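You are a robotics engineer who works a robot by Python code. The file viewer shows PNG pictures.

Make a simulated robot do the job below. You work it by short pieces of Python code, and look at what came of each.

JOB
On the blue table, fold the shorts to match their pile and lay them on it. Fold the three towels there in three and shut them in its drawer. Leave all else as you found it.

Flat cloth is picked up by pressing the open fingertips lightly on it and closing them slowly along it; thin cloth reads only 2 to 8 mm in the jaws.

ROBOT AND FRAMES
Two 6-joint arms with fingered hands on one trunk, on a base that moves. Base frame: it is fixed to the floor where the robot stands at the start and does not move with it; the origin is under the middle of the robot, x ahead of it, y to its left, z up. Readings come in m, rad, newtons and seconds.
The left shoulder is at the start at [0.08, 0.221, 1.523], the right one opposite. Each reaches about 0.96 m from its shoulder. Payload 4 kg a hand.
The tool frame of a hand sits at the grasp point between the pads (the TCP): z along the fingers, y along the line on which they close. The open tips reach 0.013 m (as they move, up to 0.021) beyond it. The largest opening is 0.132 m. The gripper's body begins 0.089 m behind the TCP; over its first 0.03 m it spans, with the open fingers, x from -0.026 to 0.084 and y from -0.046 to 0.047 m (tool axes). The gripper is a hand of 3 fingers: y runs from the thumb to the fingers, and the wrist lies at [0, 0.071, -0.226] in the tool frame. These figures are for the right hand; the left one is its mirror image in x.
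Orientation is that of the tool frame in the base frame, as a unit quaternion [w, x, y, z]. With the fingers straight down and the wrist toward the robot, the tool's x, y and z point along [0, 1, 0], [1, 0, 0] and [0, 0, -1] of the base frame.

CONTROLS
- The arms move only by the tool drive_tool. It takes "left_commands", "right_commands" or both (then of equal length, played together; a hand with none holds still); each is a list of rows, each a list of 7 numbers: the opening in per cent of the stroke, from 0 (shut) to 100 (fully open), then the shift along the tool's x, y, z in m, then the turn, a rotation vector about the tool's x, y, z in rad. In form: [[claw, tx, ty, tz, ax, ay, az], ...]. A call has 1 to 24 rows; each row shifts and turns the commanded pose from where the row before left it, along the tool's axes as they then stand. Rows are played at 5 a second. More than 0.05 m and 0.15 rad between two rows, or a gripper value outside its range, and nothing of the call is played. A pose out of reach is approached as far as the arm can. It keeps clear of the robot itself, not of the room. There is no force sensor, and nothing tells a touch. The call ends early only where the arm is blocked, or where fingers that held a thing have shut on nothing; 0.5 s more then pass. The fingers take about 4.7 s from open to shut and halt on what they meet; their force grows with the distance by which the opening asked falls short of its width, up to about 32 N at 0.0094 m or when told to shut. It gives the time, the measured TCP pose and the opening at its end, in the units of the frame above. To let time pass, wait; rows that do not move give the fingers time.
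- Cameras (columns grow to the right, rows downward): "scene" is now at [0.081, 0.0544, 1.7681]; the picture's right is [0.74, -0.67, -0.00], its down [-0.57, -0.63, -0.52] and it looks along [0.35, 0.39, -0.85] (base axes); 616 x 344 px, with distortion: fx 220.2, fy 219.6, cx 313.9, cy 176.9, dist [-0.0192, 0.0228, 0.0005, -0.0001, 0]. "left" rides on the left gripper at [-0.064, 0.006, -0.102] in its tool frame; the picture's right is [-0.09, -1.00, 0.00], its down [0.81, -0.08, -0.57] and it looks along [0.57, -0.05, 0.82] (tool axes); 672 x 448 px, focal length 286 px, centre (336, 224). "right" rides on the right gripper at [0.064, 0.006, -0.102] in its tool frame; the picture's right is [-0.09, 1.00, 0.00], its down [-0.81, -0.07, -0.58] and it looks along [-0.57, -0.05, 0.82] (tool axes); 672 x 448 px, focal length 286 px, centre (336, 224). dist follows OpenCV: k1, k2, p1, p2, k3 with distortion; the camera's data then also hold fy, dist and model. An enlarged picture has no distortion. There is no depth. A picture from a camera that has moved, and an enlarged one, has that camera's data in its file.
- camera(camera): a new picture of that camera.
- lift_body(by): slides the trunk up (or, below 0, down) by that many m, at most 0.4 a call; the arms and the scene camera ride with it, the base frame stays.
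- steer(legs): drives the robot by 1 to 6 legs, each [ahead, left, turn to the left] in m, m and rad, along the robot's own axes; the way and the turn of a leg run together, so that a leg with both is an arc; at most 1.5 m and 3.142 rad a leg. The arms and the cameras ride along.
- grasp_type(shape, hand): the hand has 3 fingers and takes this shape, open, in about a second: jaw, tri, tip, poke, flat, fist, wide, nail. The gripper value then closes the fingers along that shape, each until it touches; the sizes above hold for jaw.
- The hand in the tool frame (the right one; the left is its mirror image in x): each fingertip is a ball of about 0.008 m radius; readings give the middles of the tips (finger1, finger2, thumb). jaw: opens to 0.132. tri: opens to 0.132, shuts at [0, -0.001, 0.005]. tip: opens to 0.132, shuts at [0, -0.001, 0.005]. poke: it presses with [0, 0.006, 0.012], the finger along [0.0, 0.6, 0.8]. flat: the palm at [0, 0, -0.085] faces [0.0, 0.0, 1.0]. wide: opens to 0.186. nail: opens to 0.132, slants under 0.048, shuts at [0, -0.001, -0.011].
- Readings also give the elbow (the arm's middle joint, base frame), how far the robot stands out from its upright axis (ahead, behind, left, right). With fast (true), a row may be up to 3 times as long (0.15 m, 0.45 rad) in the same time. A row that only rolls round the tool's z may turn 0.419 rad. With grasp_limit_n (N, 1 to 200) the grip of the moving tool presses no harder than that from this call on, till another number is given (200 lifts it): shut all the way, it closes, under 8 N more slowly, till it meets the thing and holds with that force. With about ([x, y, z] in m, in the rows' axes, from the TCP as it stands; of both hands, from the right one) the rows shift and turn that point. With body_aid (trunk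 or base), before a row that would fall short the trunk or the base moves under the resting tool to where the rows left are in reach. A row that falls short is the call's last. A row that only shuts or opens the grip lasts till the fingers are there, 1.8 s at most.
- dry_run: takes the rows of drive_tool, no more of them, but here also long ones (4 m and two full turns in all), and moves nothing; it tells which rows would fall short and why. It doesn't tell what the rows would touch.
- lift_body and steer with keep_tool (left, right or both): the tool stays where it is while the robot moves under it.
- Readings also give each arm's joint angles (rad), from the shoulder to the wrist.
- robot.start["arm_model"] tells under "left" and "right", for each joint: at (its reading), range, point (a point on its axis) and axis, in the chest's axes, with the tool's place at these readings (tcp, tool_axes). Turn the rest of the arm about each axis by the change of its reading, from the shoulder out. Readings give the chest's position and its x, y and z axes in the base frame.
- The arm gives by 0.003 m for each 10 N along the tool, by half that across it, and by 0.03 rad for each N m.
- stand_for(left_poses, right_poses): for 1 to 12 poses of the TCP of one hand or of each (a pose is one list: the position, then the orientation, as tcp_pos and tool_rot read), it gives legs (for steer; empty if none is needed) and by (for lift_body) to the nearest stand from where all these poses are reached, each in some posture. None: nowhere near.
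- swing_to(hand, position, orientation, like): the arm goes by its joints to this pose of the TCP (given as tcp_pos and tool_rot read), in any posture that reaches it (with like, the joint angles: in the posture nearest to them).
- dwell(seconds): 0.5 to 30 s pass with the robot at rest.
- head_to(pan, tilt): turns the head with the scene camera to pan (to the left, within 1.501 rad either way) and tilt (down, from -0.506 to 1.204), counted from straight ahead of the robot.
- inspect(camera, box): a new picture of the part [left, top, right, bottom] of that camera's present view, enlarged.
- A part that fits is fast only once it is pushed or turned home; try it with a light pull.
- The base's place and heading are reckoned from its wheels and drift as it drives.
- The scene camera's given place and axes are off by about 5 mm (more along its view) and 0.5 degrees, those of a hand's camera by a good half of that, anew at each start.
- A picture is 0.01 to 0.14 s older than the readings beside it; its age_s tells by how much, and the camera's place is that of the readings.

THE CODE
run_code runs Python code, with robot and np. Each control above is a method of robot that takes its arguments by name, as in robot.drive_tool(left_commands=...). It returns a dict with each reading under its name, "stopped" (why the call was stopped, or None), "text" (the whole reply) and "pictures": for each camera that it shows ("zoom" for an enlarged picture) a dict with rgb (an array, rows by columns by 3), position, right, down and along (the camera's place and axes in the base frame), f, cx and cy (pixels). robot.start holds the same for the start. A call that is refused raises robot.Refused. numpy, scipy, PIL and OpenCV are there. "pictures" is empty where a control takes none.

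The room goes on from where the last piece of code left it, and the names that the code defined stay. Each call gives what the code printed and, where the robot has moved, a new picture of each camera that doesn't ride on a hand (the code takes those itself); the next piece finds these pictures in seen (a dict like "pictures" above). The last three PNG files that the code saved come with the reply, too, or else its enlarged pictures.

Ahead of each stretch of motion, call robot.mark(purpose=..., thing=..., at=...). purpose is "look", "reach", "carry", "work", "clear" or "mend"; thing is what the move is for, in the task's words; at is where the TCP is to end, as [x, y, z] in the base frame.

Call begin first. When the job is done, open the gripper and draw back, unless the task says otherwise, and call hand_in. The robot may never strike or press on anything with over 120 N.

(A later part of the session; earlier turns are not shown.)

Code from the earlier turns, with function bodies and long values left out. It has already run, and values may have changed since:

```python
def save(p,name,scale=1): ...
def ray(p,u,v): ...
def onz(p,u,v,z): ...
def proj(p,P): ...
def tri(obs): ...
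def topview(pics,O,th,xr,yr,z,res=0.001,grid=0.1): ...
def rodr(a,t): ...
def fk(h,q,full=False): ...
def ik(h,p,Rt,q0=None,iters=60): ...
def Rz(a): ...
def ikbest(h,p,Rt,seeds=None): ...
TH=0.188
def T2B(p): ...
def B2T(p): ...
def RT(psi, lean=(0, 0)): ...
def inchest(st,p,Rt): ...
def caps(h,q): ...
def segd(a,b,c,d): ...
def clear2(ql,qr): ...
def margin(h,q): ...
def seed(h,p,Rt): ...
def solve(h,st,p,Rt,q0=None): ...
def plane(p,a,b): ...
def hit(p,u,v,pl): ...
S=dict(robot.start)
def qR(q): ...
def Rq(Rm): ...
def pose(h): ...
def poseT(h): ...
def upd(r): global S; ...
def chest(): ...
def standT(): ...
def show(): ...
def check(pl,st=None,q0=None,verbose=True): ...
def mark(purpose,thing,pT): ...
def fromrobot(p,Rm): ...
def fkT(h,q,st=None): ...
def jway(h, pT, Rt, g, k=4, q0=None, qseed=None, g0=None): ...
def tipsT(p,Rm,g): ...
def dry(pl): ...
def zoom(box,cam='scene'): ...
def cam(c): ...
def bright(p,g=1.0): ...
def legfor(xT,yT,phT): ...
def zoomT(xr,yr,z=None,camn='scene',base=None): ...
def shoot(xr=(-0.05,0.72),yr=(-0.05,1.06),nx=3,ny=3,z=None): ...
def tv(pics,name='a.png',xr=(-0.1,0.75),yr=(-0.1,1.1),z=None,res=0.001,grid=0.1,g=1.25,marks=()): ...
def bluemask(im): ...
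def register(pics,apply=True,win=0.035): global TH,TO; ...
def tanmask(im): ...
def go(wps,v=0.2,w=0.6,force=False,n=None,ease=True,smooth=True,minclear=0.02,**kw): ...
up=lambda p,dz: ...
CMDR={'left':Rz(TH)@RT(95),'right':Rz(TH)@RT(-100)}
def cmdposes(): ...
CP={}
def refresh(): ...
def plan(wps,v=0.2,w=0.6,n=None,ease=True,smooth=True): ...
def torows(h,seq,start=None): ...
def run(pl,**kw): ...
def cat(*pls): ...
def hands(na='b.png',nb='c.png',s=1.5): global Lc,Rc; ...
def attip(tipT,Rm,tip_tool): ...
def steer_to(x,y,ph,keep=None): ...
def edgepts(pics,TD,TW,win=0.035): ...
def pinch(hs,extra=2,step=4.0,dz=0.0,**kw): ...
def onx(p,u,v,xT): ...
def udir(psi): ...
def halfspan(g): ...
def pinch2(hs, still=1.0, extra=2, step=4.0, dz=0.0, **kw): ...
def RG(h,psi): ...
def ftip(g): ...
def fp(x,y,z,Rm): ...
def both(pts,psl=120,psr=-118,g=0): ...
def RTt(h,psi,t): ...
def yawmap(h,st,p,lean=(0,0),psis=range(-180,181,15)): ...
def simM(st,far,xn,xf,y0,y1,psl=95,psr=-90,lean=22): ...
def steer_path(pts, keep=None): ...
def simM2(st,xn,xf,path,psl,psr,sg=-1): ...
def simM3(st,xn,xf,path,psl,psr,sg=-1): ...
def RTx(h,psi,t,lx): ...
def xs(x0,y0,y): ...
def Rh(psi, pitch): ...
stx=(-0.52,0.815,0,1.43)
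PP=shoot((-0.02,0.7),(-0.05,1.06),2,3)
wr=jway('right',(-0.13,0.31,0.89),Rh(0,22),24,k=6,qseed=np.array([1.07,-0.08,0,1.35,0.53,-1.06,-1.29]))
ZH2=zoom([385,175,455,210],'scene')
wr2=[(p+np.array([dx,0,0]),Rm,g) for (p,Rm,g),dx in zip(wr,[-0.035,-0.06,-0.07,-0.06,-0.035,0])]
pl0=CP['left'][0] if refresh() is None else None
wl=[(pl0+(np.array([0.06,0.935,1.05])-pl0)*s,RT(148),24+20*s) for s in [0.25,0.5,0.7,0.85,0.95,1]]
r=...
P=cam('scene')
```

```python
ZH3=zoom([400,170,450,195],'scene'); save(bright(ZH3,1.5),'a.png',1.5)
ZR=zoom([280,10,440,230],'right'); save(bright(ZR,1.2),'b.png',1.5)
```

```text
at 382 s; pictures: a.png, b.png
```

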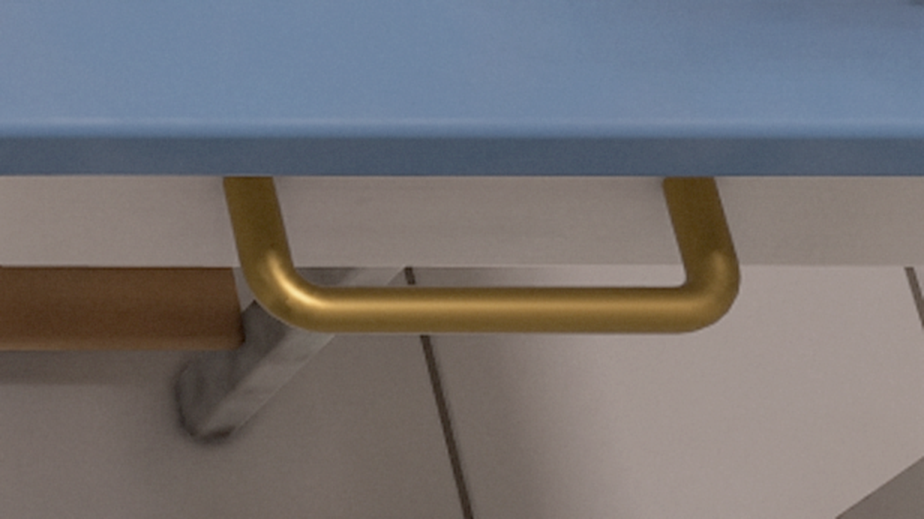

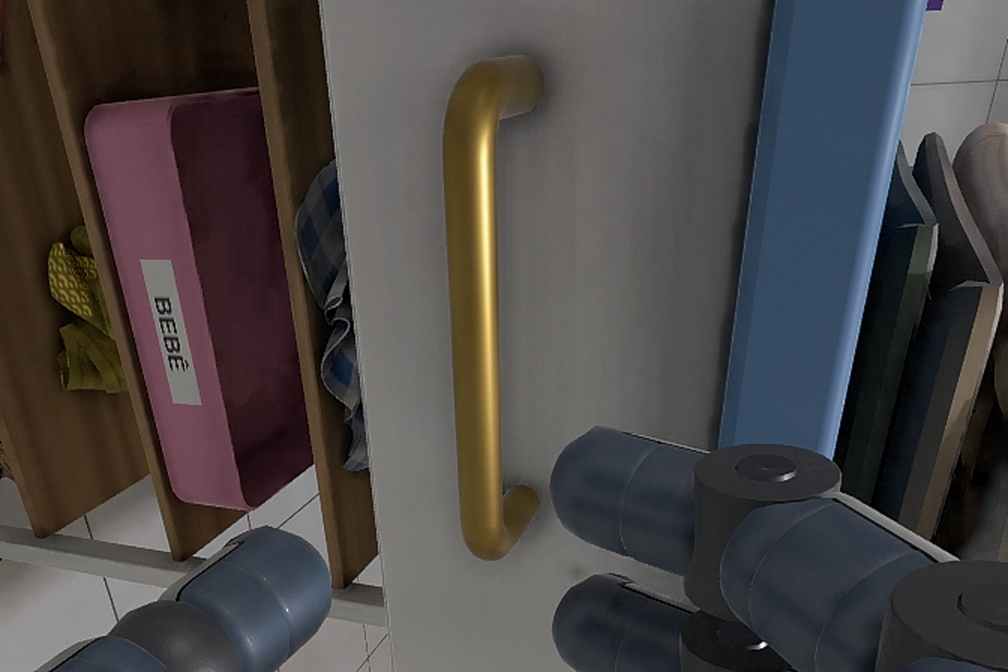

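```python
def rayT(p,u,v,s=1.5):
    o,d=ray(p,u/s,v/s); return B2T(o),Rz(-TH)@d
def lineplane(p,a,b,s=1.5):
    o,d1=rayT(p,*a,s); _,d2=rayT(p,*b,s); n=np.cross(d1,d2); n/=np.linalg.norm(n); return n,n@o
def cross2(pl1,pl2,y):
    A=np.array([pl1[0],pl2[0],[0,1,0]]); return np.linalg.solve(A,[pl1[1],pl2[1],y])
bar1=lineplane(ZH3,(330,310),(670,311)); bar2=lineplane(ZR,(470,170),(481,500))
print('bar',cross2(bar1,bar2,0.31).round(4))
e1=lineplane(ZH3,(20,266),(900,266)); e2=lineplane(ZR,(325,20),(385,600))
print('front bottom',cross2(e1,e2,0.31).round(4))
e1=lineplane(ZH3,(20,175),(900,175)); e2=lineplane(ZR,(773,10),(722,430))
print('top lower edge',cross2(e1,e2,0.31).round(4))
b=cross2(bar1,bar2,0.31)
for u,v in [(275,300),(715,300)]:
    o,d=rayT(ZH3,u,v); print(o+d*(b[2]-o[2])/d[2])
refresh(); print(CP['right'], poseT('right'))
```

```text
bar [-0.0089  0.31    0.777 ]
front bottom [0.0278 0.31   0.7251]
top lower edge [-0.0016  0.31    0.8363]
[-0.0061  0.3666  0.777 ]
[-0.006   0.2592  0.777 ]
(array([-0.1217,  0.3077,  0.809 ]), array([[-0.    ,  0.3746,  0.9272],
       [ 1.    ,  0.    ,  0.    ],
       [ 0.    ,  0.9272, -0.3746]])) (array([-0.122 ,  0.3078,  0.8106]), array([[-0.0173,  0.3869,  0.922 ],
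       [ 0.9996,  0.0257,  0.008 ],
       [-0.0206,  0.9218, -0.3872]]))
at 382 s; pictures: scene
```

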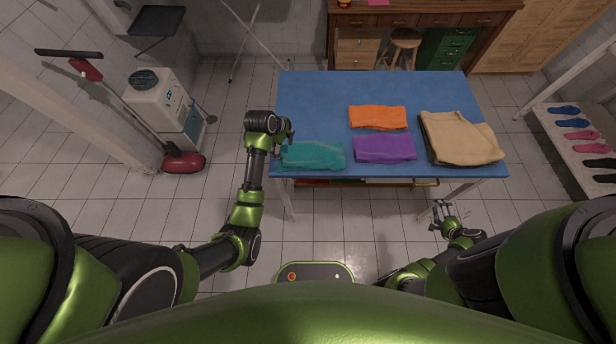

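```python
CMDR.pop('right',None)
pH=np.array([-0.006,0.313,0.776]); RH=Rh(0,17)
mark('reach','drawer',pH)
w={'right':[(pH-0.05*RH[:,2],RH,23),(pH,RH,22)]}
r=go(w,v=0.09,minclear=0.0)
hands()
print(poseT('right'))
```

```text
rows 9 margins {'right': np.float64(0.77)} clear 0.313 maxdq 0.06 bad [] qend {'right': array([ 0.86,  0.07,  0.  ,  1.15,  0.55, -0.9 , -1.14])}
right err [-0.0001  0.0006  0.0004] rot 0.005 w 0.0299
(array([-0.0061,  0.3136,  0.7764]), array([[-0.0019,  0.2903,  0.9569],
       [ 1.    , -0.0037,  0.0031],
       [ 0.0045,  0.9569, -0.2903]]))
at 384 s; pictures: scene, b.png, c.png
```

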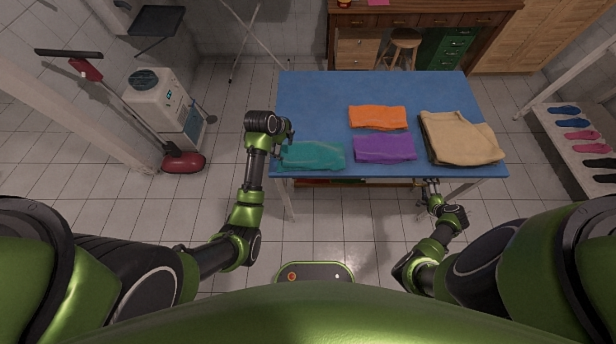

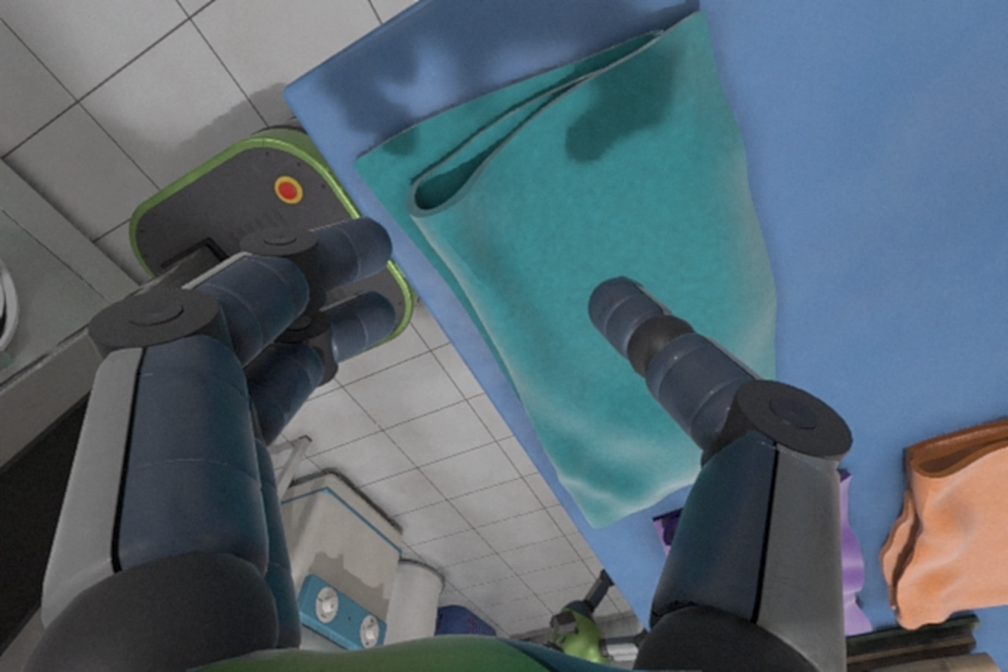

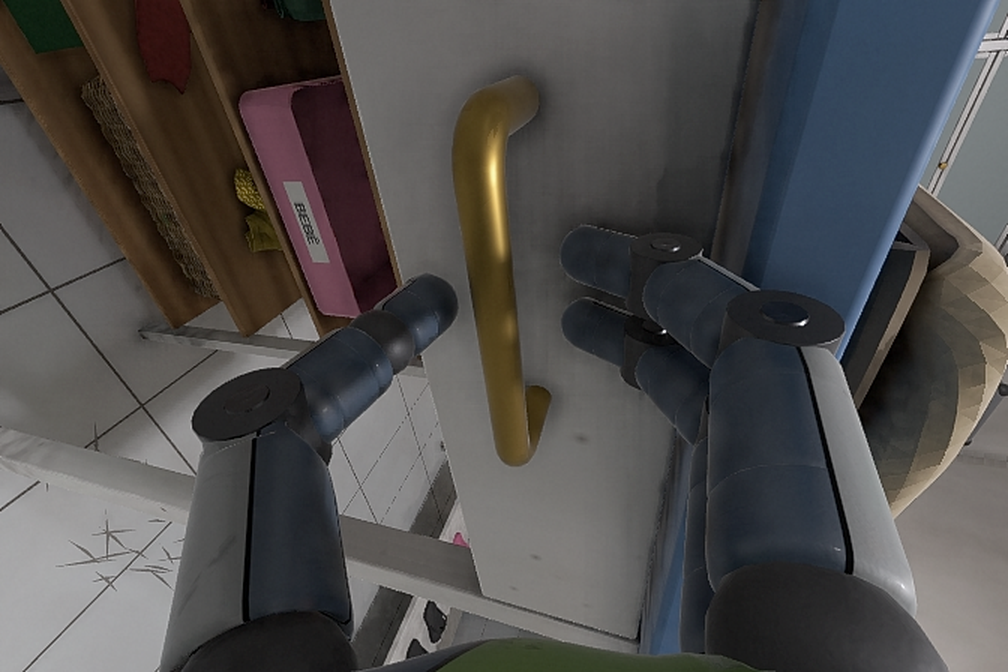

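```python
pH=np.array([-0.006,0.313,0.7735])
mark('work','drawer',pH+[-0.2,0,0])
refresh()
r=run({'right':[(pH,RH,g) for g in [17,12,7,2,0,0,0]]})
print(S['right_width'])
if S['right_width']>0.002:
    r=go({'right':[(pH+[-0.02,0,0],RH,0),(pH+[-0.20,0,0],RH,0)]},v=0.1,minclear=0.0,smooth=False)
show()
hands()
Z=zoom([330,150,530,280],'scene'); save(bright(Z,1.3),'a.png',1.5)
```

```text
right err [ 0.0019  0.0006 -0.0023] rot 0.008 w 0.0029
0.0029
rows 13 margins {'right': np.float64(0.45)} clear 0.297 maxdq 0.06 bad [] qend {'right': array([ 1.42, -0.16,  0.  ,  1.4 ,  0.61, -1.21, -1.64])}
right err [ 0.0015  0.0009 -0.0025] rot 0.005 w 0.0018
left T [0.0597 0.9354 0.9606] z [ 0.  0. -1.] psi 148 w 0.057 q [-0.157, 0.209, 0.0, 1.808, 0.253, -1.36, 2.775]
right T [-0.2045  0.3139  0.771 ] z [ 0.96  0.   -0.29] psi -0 w 0.0018 q [1.443, -0.157, 0.0, 1.384, 0.618, -1.218, -1.662]
stand [-0.522  0.818 -0.065  1.432] t 390.3
at 390 s; pictures: scene, b.png, c.png, a.png
```

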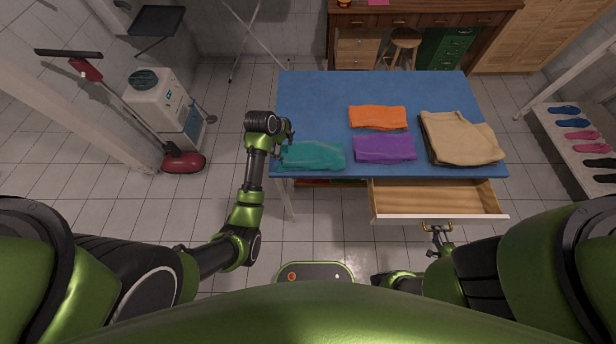

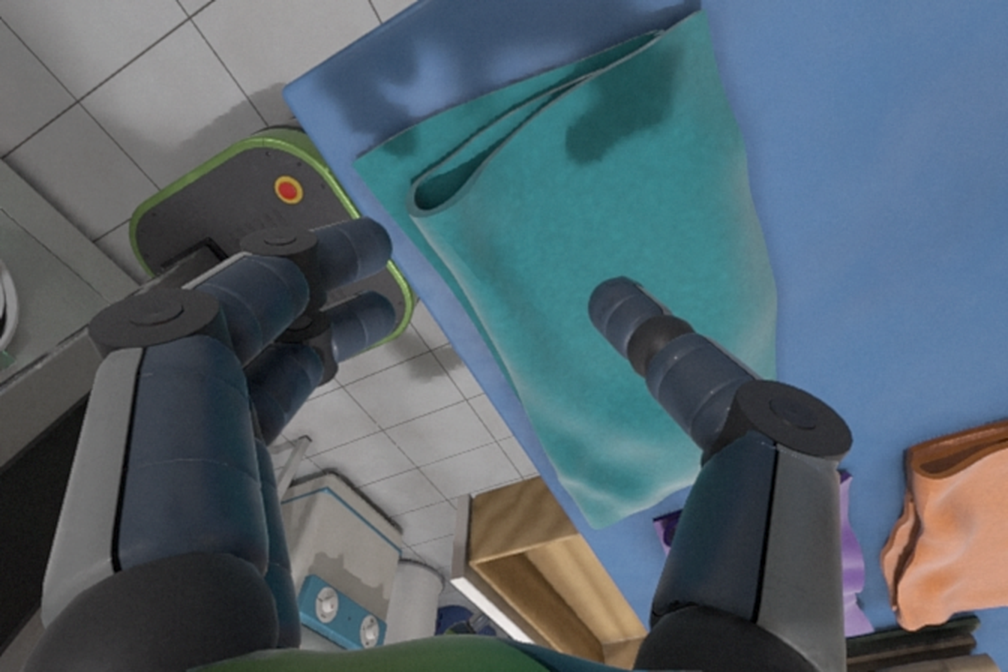

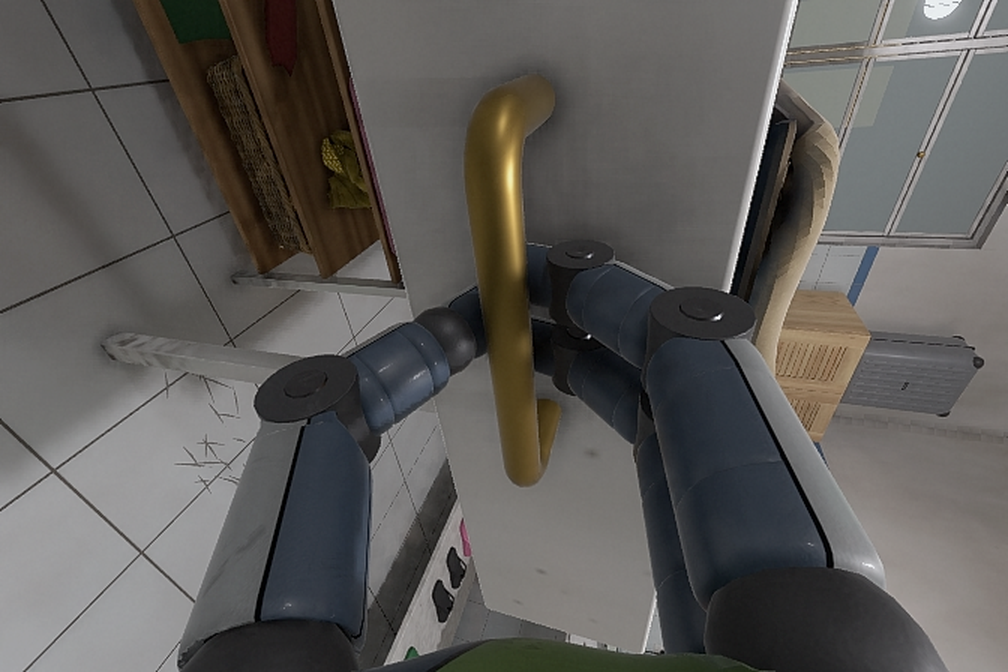

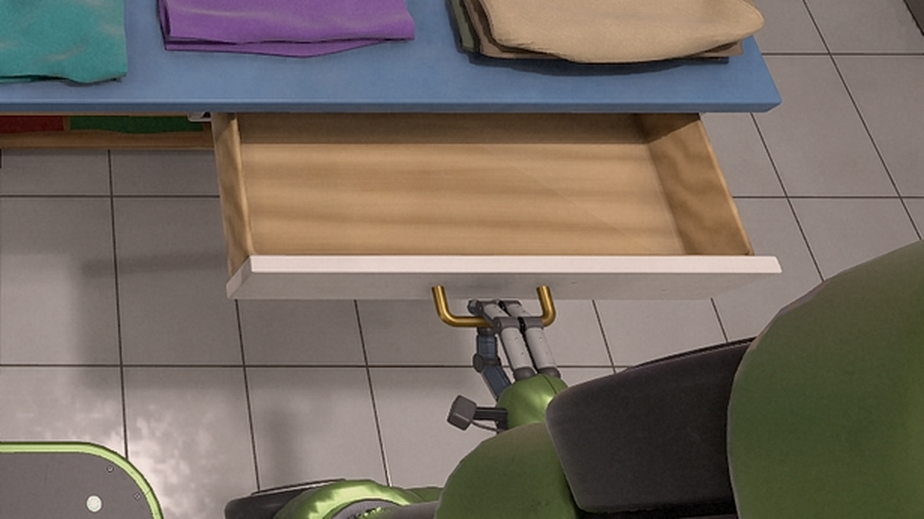

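```python
ZL=zoom([290,300,450,448],'left'); save(bright(ZL,1.4),'b.png',1.5)
Zs=zoom([355,165,520,235],'scene'); save(bright(Zs,1.4),'a.png',1.8)
for nm,(u,v,z) in {'front top L':(250,256,0.83),'front top R':(776,257,0.83),'front top L out':(250,272,0.83)}.items():
    print(nm,B2T(onz(Z,u/1.5,v/1.5,z)).round(3))
```

```text
front top L [-0.159  0.573  0.83 ]
front top R [-0.159  0.051  0.83 ]
front top L out [-0.175  0.575  0.83 ]
at 390 s; pictures: b.png, a.png
```

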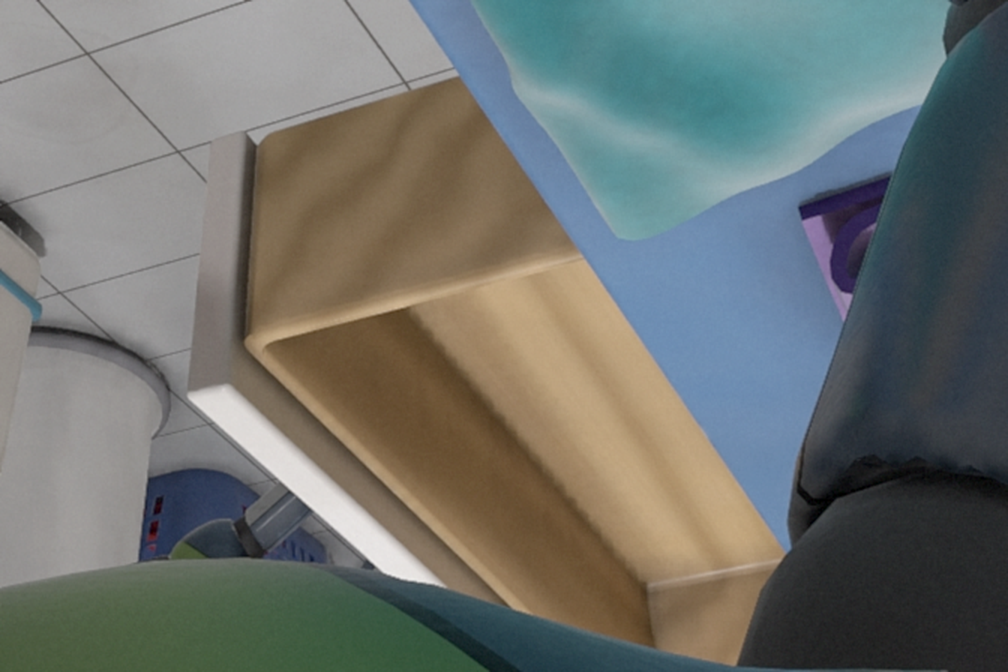

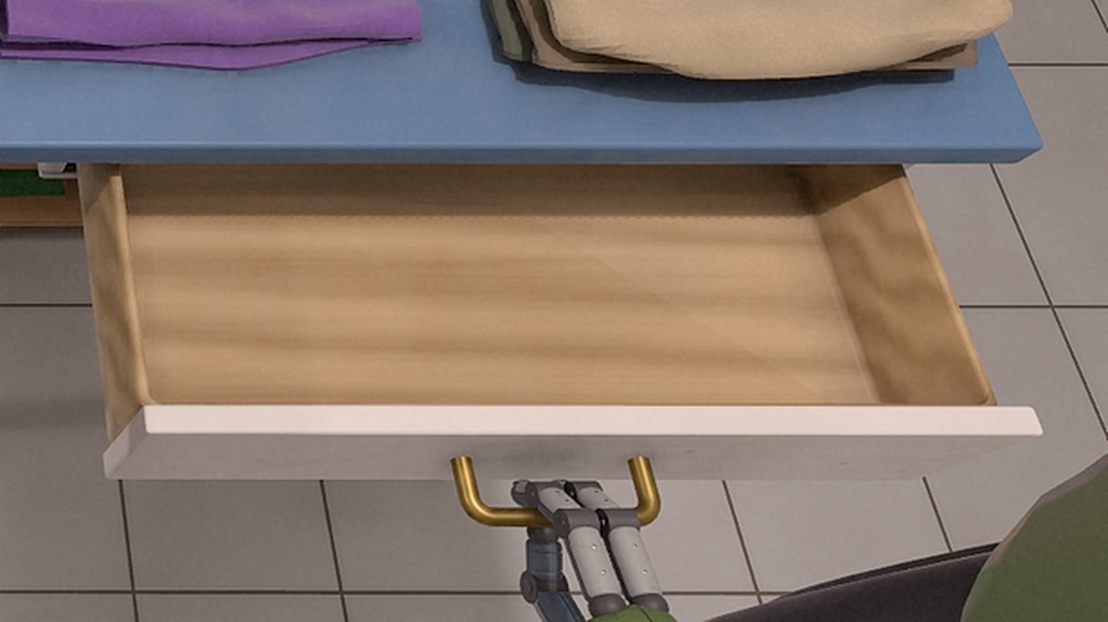

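```python
mark('work','drawer',(-0.31,0.313,0.772))
r=go({'right':[((-0.265,0.313,0.7725),Rh(0,21),0)]},v=0.06,minclear=0.0)
e=poseT('right')[0]-CP['right'][0]
if r is not None and abs(e[0])<0.004 and not r['stopped']:
    r=go({'right':[((-0.31,0.313,0.772),Rh(0,25),0)]},v=0.05,minclear=0.0)
show()
hands()
Zs=zoom([350,160,560,290],'scene'); save(bright(Zs,1.3),'a.png',1.6)
```

```text
rows 7 margins {'right': np.float64(0.28)} clear 0.287 maxdq 0.03 bad [] qend {'right': array([ 1.59, -0.19,  0.  ,  1.46,  0.52, -1.32, -1.74])}
right err [ 0.0023  0.0013 -0.0022] rot 0.007 w 0.0018
rows 7 margins {'right': np.float64(0.16)} clear 0.285 maxdq 0.02 bad [] qend {'right': array([ 1.71, -0.19,  0.  ,  1.5 ,  0.44, -1.39, -1.81])}
right err [ 0.0023  0.0015 -0.0026] rot 0.008 w 0.0017
left T [0.0596 0.9353 0.9606] z [ 0.  0. -1.] psi 148 w 0.057 q [-0.157, 0.211, 0.0, 1.806, 0.253, -1.36, 2.773]
right T [-0.3077  0.3145  0.7694] z [ 0.91  0.   -0.42] psi -0 w 0.0017 q [1.733, -0.183, 0.0, 1.482, 0.447, -1.395, -1.836]
stand [-0.522  0.818 -0.065  1.432] t 393.9
at 394 s; pictures: scene, b.png, c.png, a.png
```

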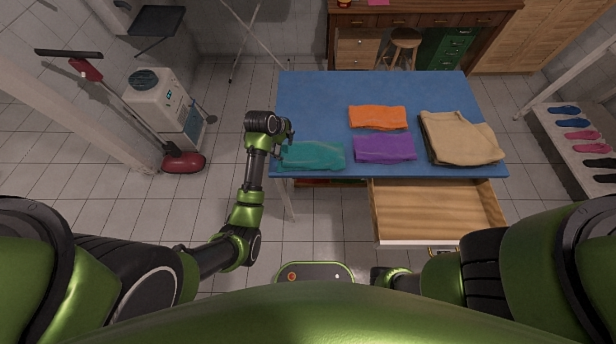

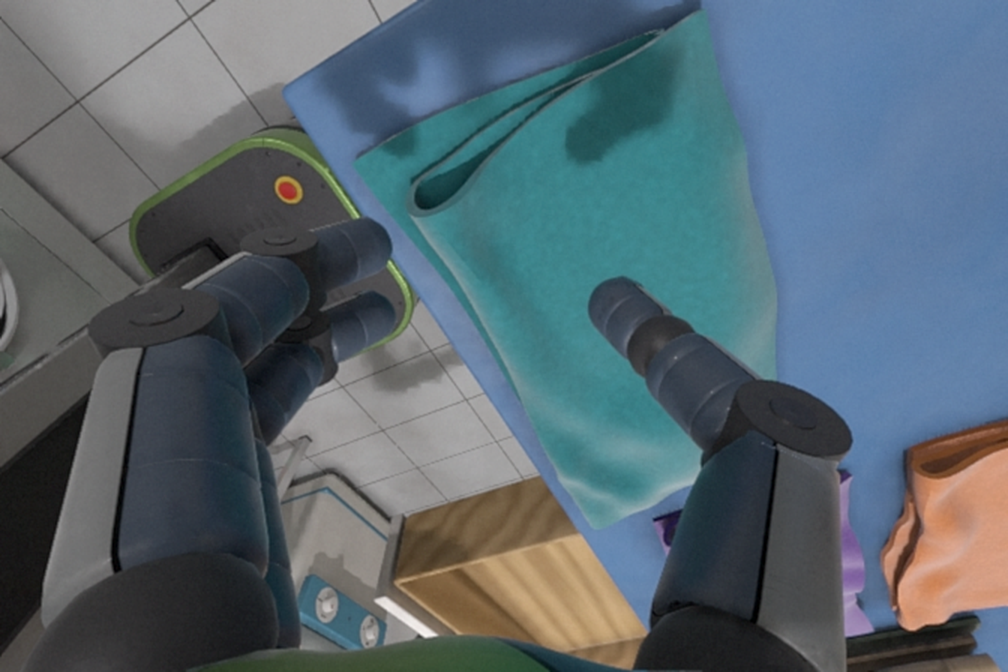

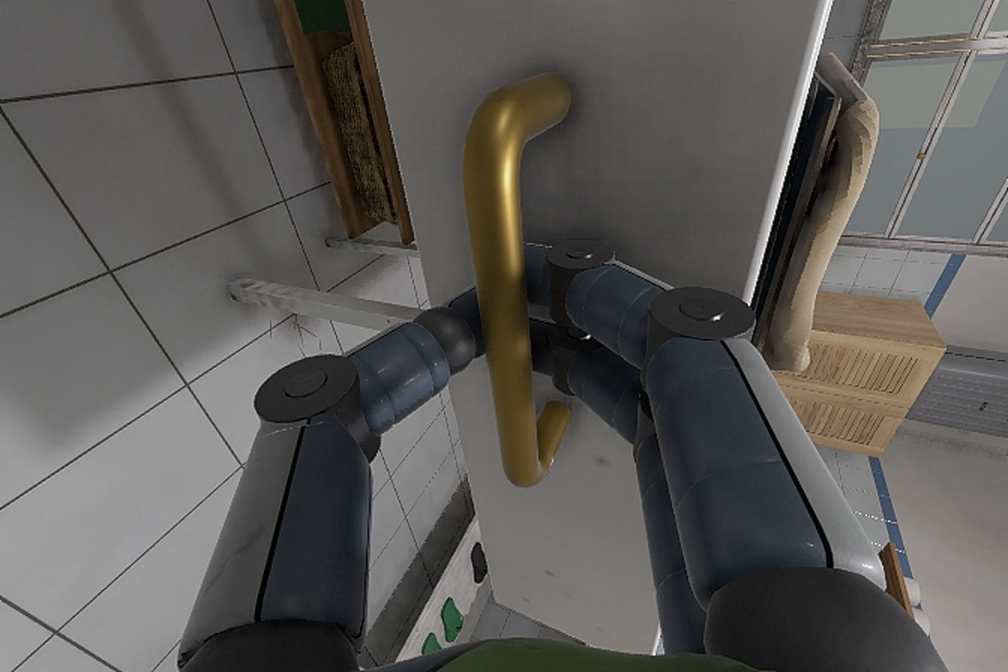

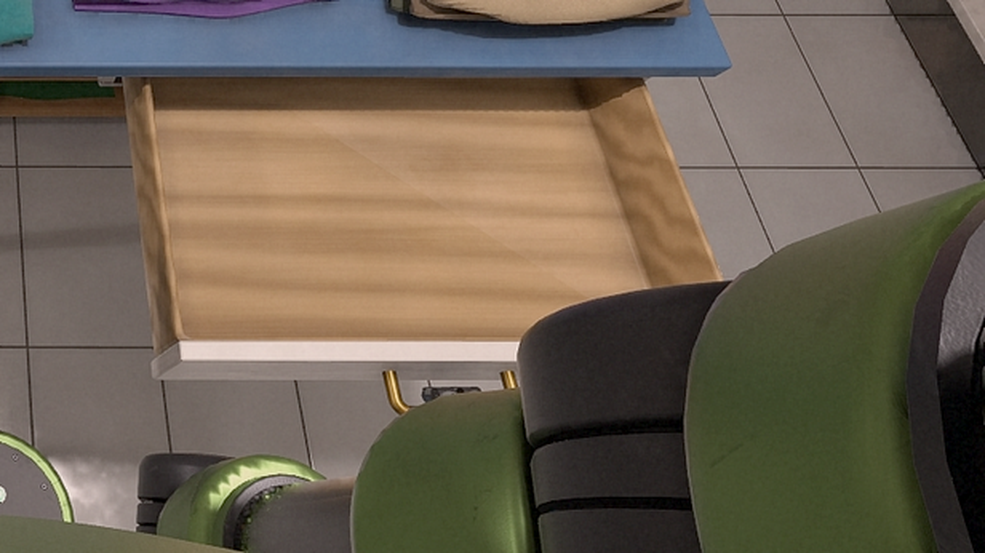

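```python
tv([Lc],'b.png',xr=(-0.02,0.22),yr=(0.66,1.02),z=0.868,res=0.0004,grid=0.02,g=1.3)
Z=zoom([270,130,360,180],'scene'); tv([Z],'a.png',xr=(-0.02,0.22),yr=(0.66,1.02),z=0.874,res=0.0004,grid=0.02,g=1.4)
refresh(); p0,R0=CP['right']
p1=p0-0.036*R0[:,2]; p2=p1+np.array([0.0,0,0.11]); R2=Rh(0,42)
st=standT(); q=np.array(S['right_joint angles'])
for p,Rm in [(p1,Rh(0,27)),(p2,R2)]:
    q,e=solve('right',st,p,Rm,q); print(q.round(2),e)
wr=jway('right',(0.135,0.748,0.96),RT(-150),52,k=6,q0=q,qseed=np.array([-0.22,0.3,0,1.4,0.25,-1.1,2.75]),g0=25)
for p,Rm,g in wr: print(p.round(3),Rm[:,2].round(2),Rm[:,1].round(2))
```

```text
[ 1.8  -0.2   0.    1.57  0.39 -1.48 -1.86] 9.278696228215588e-06
[ 1.63 -0.26  0.    2.06  0.14 -1.81 -1.6 ] 0.00014104827590124435
[-0.247  0.228  0.904] [ 0.7  -0.31 -0.64] [ 0.57 -0.28  0.77]
[-0.139  0.193  0.92 ] [ 0.59 -0.56 -0.59] [ 0.31 -0.52  0.8 ]
[-0.032  0.224  0.933] [ 0.42 -0.67 -0.61] [-0.05 -0.68  0.73]
[0.061 0.331 0.937] [ 0.26 -0.63 -0.73] [-0.41 -0.76  0.51]
[0.124 0.512 0.939] [ 0.12 -0.4  -0.91] [-0.69 -0.69  0.21]
[0.135 0.748 0.96 ] [ 0.  0. -1.] [-0.87 -0.5   0.  ]
at 394 s; pictures: scene, b.png, a.png
```

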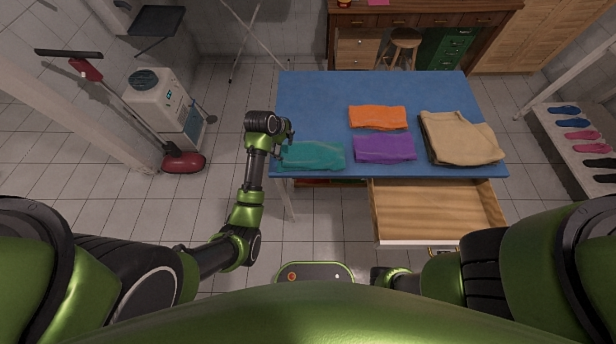

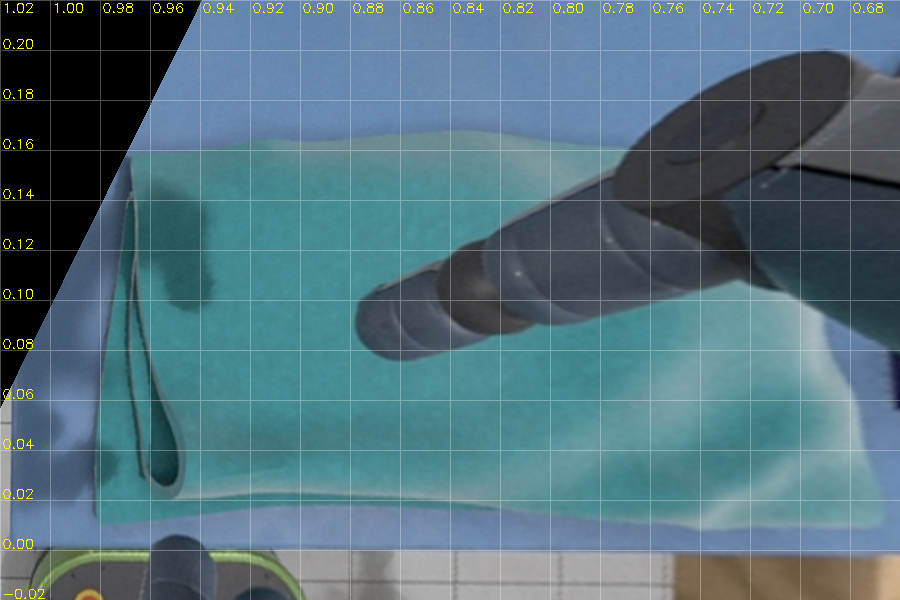

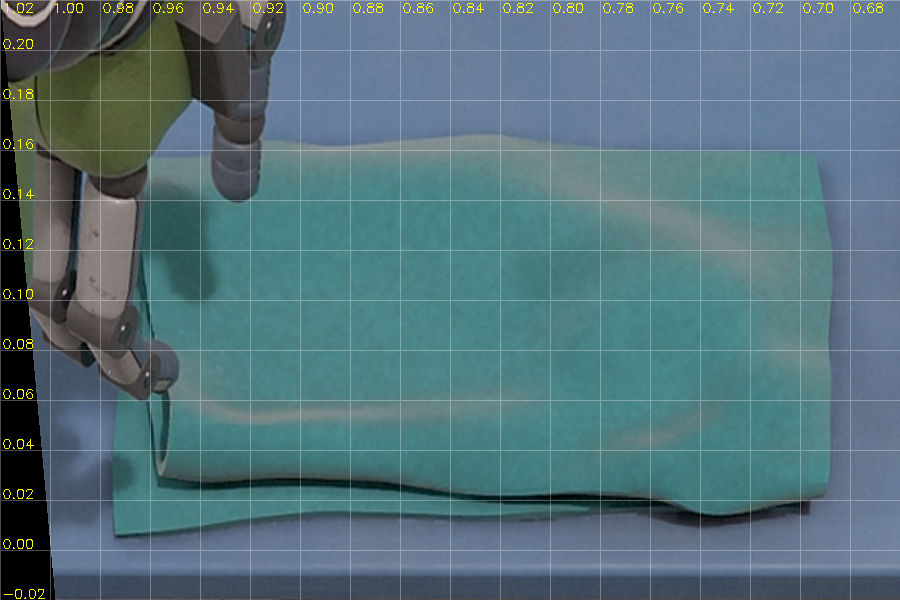

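```python
mark('clear','drawer',p2)
pos=[(-0.28,0.32,0.935),(-0.195,0.355,0.96),(-0.10,0.42,0.975),(-0.005,0.515,0.975),(0.08,0.63,0.97),(0.135,0.748,0.955)]
r=run({'right':[(p0,R0,g) for g in [6,12,18,24]]})
r=go({'right':[(p1,Rh(0,27),25),(p1+[0,0,0.06],Rh(0,35),25),(p2+[0.01,0,0],R2,25)]},v=0.15,w=0.7,minclear=0.0,ease=False)
if r is not None:
    mark('reach','teal towel',pos[-1])
    pl0=CP['left'][0]
    w={'right':[(p,x[1],x[2]) for p,x in zip(pos,wr)],'left':[(pl0+(np.array([0.145,0.91,0.945])-pl0)*s,RT(150),44+8*s) for s in [0,0.1,0.3,0.6,0.85,1]]}
    r=go(w,v=0.22,w=0.72,minclear=0.0)
show()
hands()
```

```text
right err [ 0.     -0.      0.0005] rot 0.005 w 0.0305
rows 5 margins {'right': np.float64(0.07)} clear 0.260 maxdq 0.15 bad [] qend {'right': array([ 1.6 , -0.26,  0.  ,  2.06,  0.14, -1.8 , -1.57])}
right err [-0.0002  0.0004  0.0006] rot 0.004 w 0.0319
rows 22 margins {'right': np.float64(0.17), 'left': np.float64(0.21)} clear 0.063 maxdq 0.33 bad [] qend {'right': array([-0.22,  0.44,  0.  ,  1.44,  0.2 , -1.22,  2.84]), 'left': array([-0.17,  0.45,  0.  ,  1.4 ,  0.24, -1.19,  2.78])}
right hand would fall short: row 7, 8, 9, 10, 11, 12, 13, 14, 15, 16, 17, 18, 19, 20, 21, 22 (row 7: the arm would meet the robot's body; short by 0.02 m and 0.087 rad; another posture of the arm reaches the last pose; with body_aid the robot looks for a place from which the rows are in reach)
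NOT RUN
left T [0.0593 0.9359 0.9608] z [ 0.01  0.   -1.  ] psi 148 w 0.057 q [-0.157, 0.211, 0.0, 1.805, 0.253, -1.358, 2.773]
right T [-0.3327  0.3134  0.8979] z [ 0.74  0.   -0.67] psi 0 w 0.0319 q [1.627, -0.25, 0.0, 2.053, 0.143, -1.808, -1.593]
stand [-0.522  0.818 -0.065  1.433] t 397.8
at 398 s; pictures: scene, b.png, c.png
```

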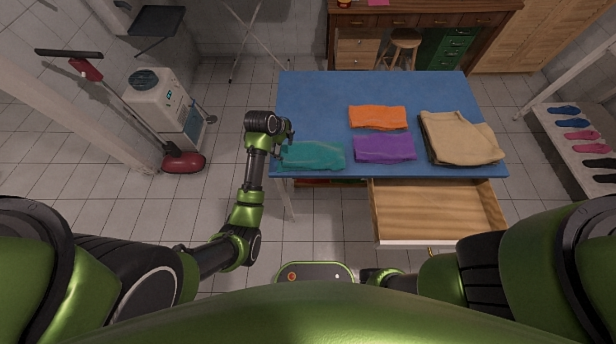

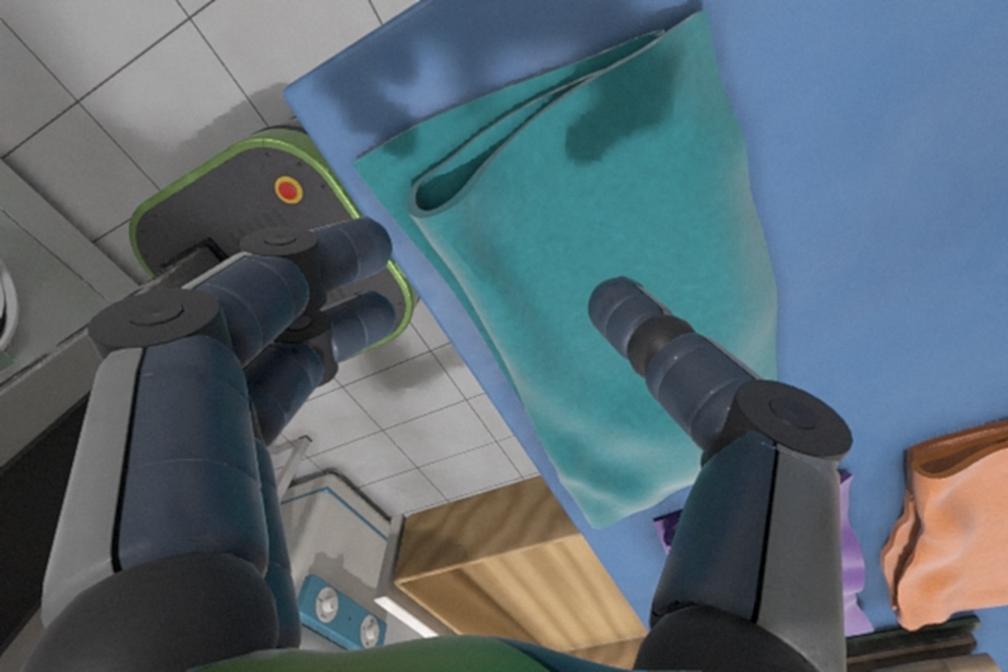

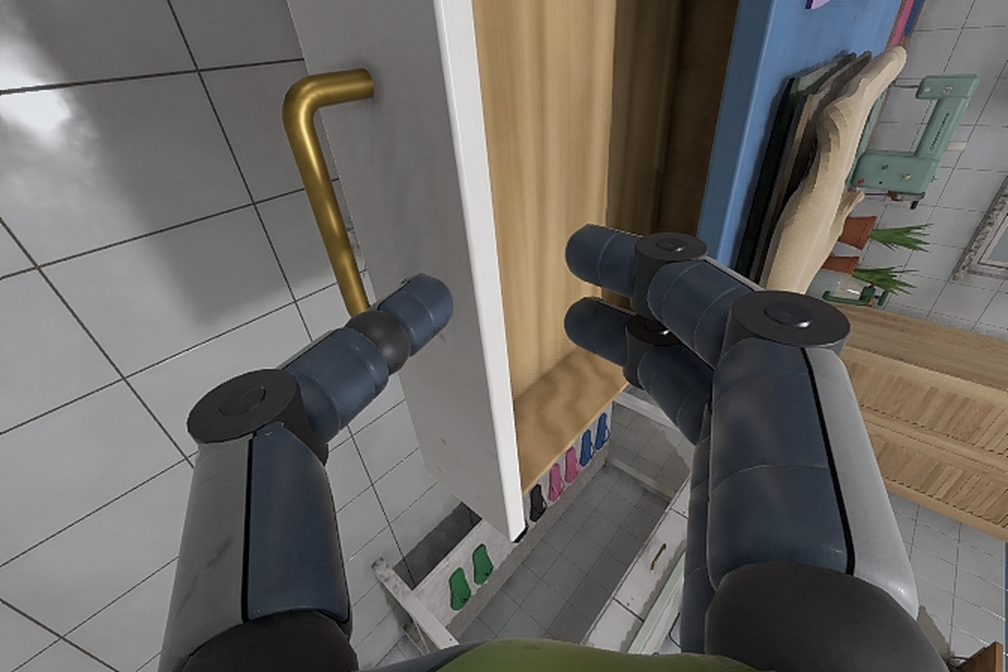

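```python
RcD=Rc; ZD=zoom([350,160,560,290],'scene')
pos=[(-0.245,0.265,0.925),(-0.14,0.255,0.955),(-0.04,0.295,0.975),(0.05,0.39,0.975),(0.115,0.55,0.965),(0.135,0.748,0.955)]
mark('reach','teal towel',pos[-1])
refresh(); pl0=CP['left'][0]
w={'right':[(p,x[1],x[2]) for p,x in zip(pos,wr)],'left':[(pl0+(np.array([0.145,0.91,0.945])-pl0)*s,RT(150),44+8*s) for s in [0,0.1,0.3,0.6,0.85,1]]}
r=go(w,v=0.22,w=0.72,minclear=0.0)
show()
hands()
if r is not None: tv([Rc],'a.png',xr=(-0.02,0.22),yr=(0.62,0.98),z=0.868,res=0.0004,grid=0.02,g=1.5)
```

```text
rows 24 margins {'right': np.float64(0.17), 'left': np.float64(0.21)} clear 0.063 maxdq 0.25 bad [] qend {'right': array([-0.22,  0.44,  0.  ,  1.44,  0.2 , -1.22,  2.84]), 'left': array([-0.17,  0.45,  0.  ,  1.4 ,  0.24, -1.19,  2.78])}
right err [-0.0014  0.0022  0.0008] rot 0.005 w 0.0672
left err [0.0002 0.0013 0.0005] rot 0.007 w 0.0673
left T [0.1452 0.9113 0.9455] z [ 0.  0. -1.] psi 150 w 0.0673 q [-0.183, 0.428, 0.0, 1.447, 0.225, -1.208, 2.796]
right T [0.1336 0.7502 0.9558] z [ 0. -0. -1.] psi -150 w 0.0672 q [-0.222, 0.412, 0.0, 1.501, 0.204, -1.237, 2.838]
stand [-0.522  0.818 -0.065  1.433] t 403.6
at 404 s; pictures: scene, b.png, c.png, a.png
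```

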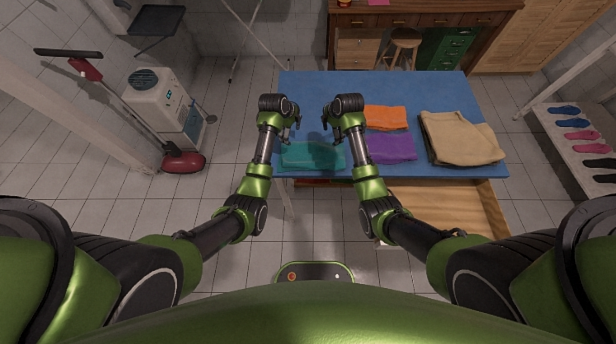

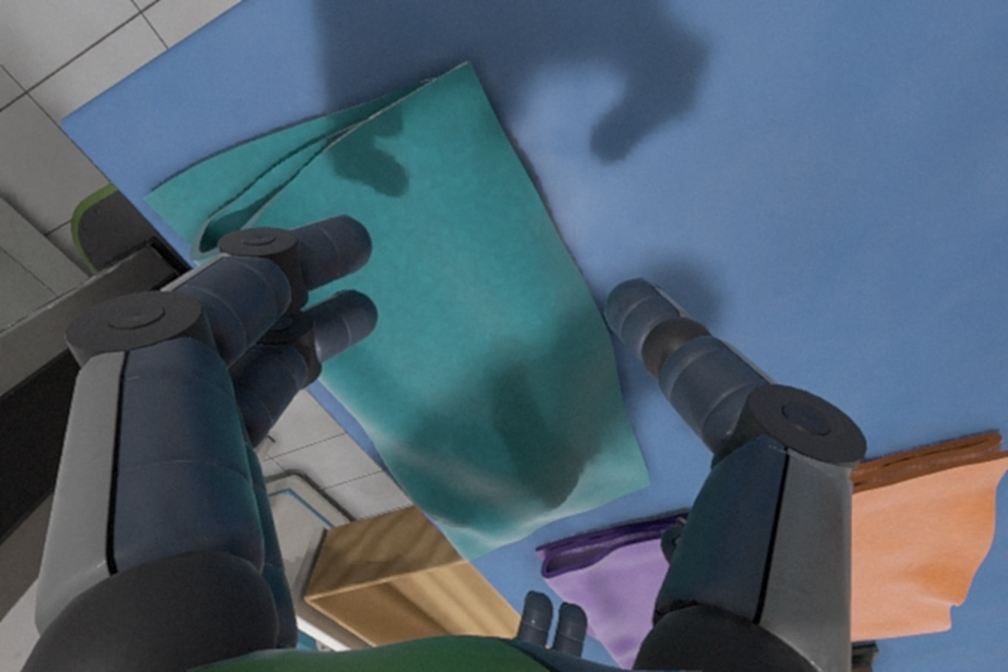

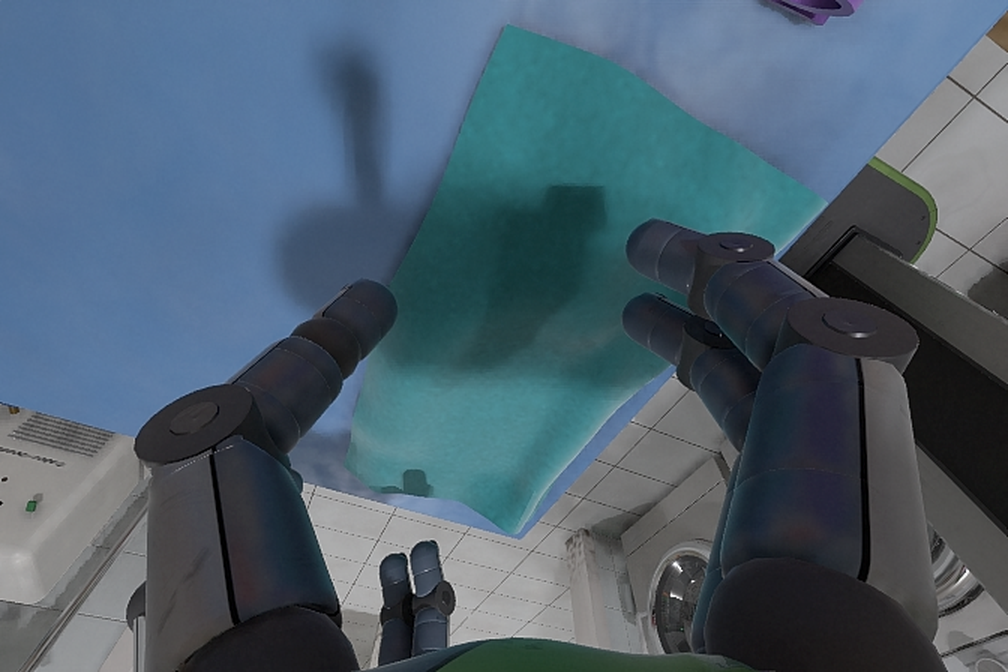

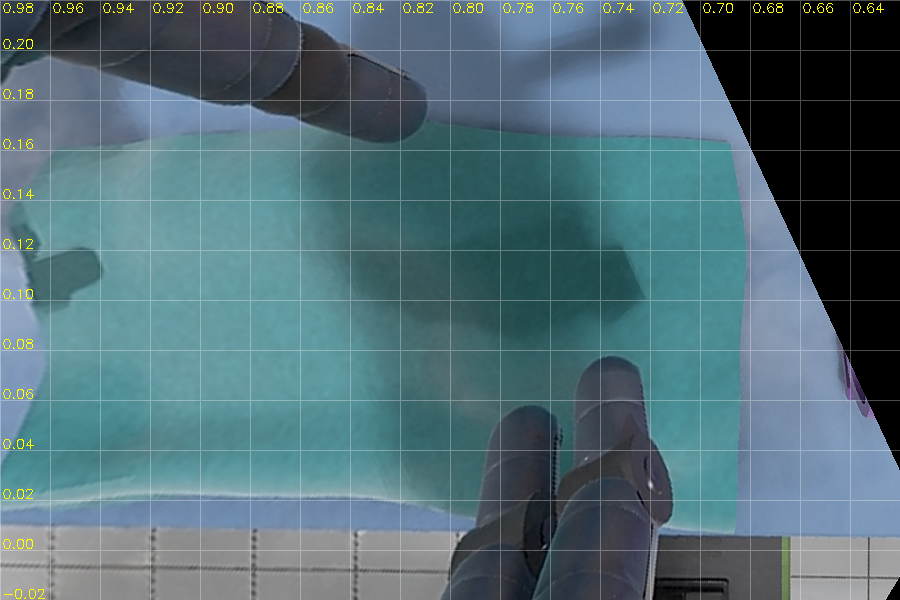

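```python
def scoop_pose(h,a,psi,g,dzt=0.0115,tmax=17):
    hs_=halfspan(max(g,8)); t=min(np.degrees(np.arcsin(min(1,dzt/(2*hs_)))),tmax); Rm=RTt(h,psi,t)
    return attip(a,Rm,[0,hs_-0.001,0.005]),Rm,g
def scoop(A,PS,G0,thing,hover=0.02,v=0.08):
    w={}
    for h in A:
        p,Rm,g=scoop_pose(h,A[h],PS[h],G0[h]); w[h]=[(up(p,hover),Rm,g),(p,Rm,g)]
    mark('reach',thing,w['right'][-1][0])
    r=go(w,v=v,minclear=0.0)
    if r is None: return None
    refresh(); n=int(np.ceil(max(G0.values())/4.2)); pl={}
    for h in A: pl[h]=[scoop_pose(h,A[h],PS[h],g) for g in list(np.linspace(G0[h],0,n+1)[1:])+[0,0]]
    check(pl); d=dry(pl)
    if 'every row is in reach' not in d: print(d); return None
    return run(pl)
A={'left':np.array([0.10,0.927,0.8768]),'right':np.array([0.09,0.733,0.8768])}
r=scoop(A,{'left':148,'right':-147},{'left':56,'right':65},'teal towel')
show()
hands()
Z=zoom([270,130,360,180],'scene'); save(bright(Z,1.5),'a.png',1.5)
```

```text
rows 8 margins {'left': np.float64(0.22), 'right': np.float64(0.17)} clear 0.028 maxdq 0.07 bad [] qend {'left': array([-0.2 ,  0.52,  0.  ,  1.1 ,  0.2 , -1.11,  2.75]), 'right': array([-0.26,  0.51,  0.  ,  1.13,  0.2 , -1.09,  2.78])}
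left err [0.0011 0.0001 0.0047] rot 0.019 w 0.0712
right err [0.0003 0.0004 0.0035] rot 0.007 w 0.0852
rows 18 margins {'left': np.float64(0.22), 'right': np.float64(0.19)} clear 0.030 maxdq 0.06 bad [] qend {'left': array([-0.21,  0.55,  0.  ,  1.07,  0.13, -1.27,  2.78]), 'right': array([-0.26,  0.53,  0.  ,  1.11,  0.13, -1.26,  2.81])}
left err [ 0.0006 -0.0033  0.0011] rot 0.012 w 0.0182
right err [0.0008 0.0042 0.0019] rot 0.008 w 0.0182
left T [0.1126 0.9162 0.8785] z [-0.26  0.17 -0.95] psi 148 w 0.0182 q [-0.229, 0.522, 0.0, 1.131, 0.12, -1.283, 2.8]
right T [0.1027 0.7449 0.8795] z [-0.25 -0.16 -0.96] psi -147 w 0.0182 q [-0.26, 0.499, 0.0, 1.171, 0.133, -1.29, 2.81]
stand [-0.522  0.818 -0.065  1.433] t 409.7
at 410 s; pictures: scene, b.png, c.png, a.png
```

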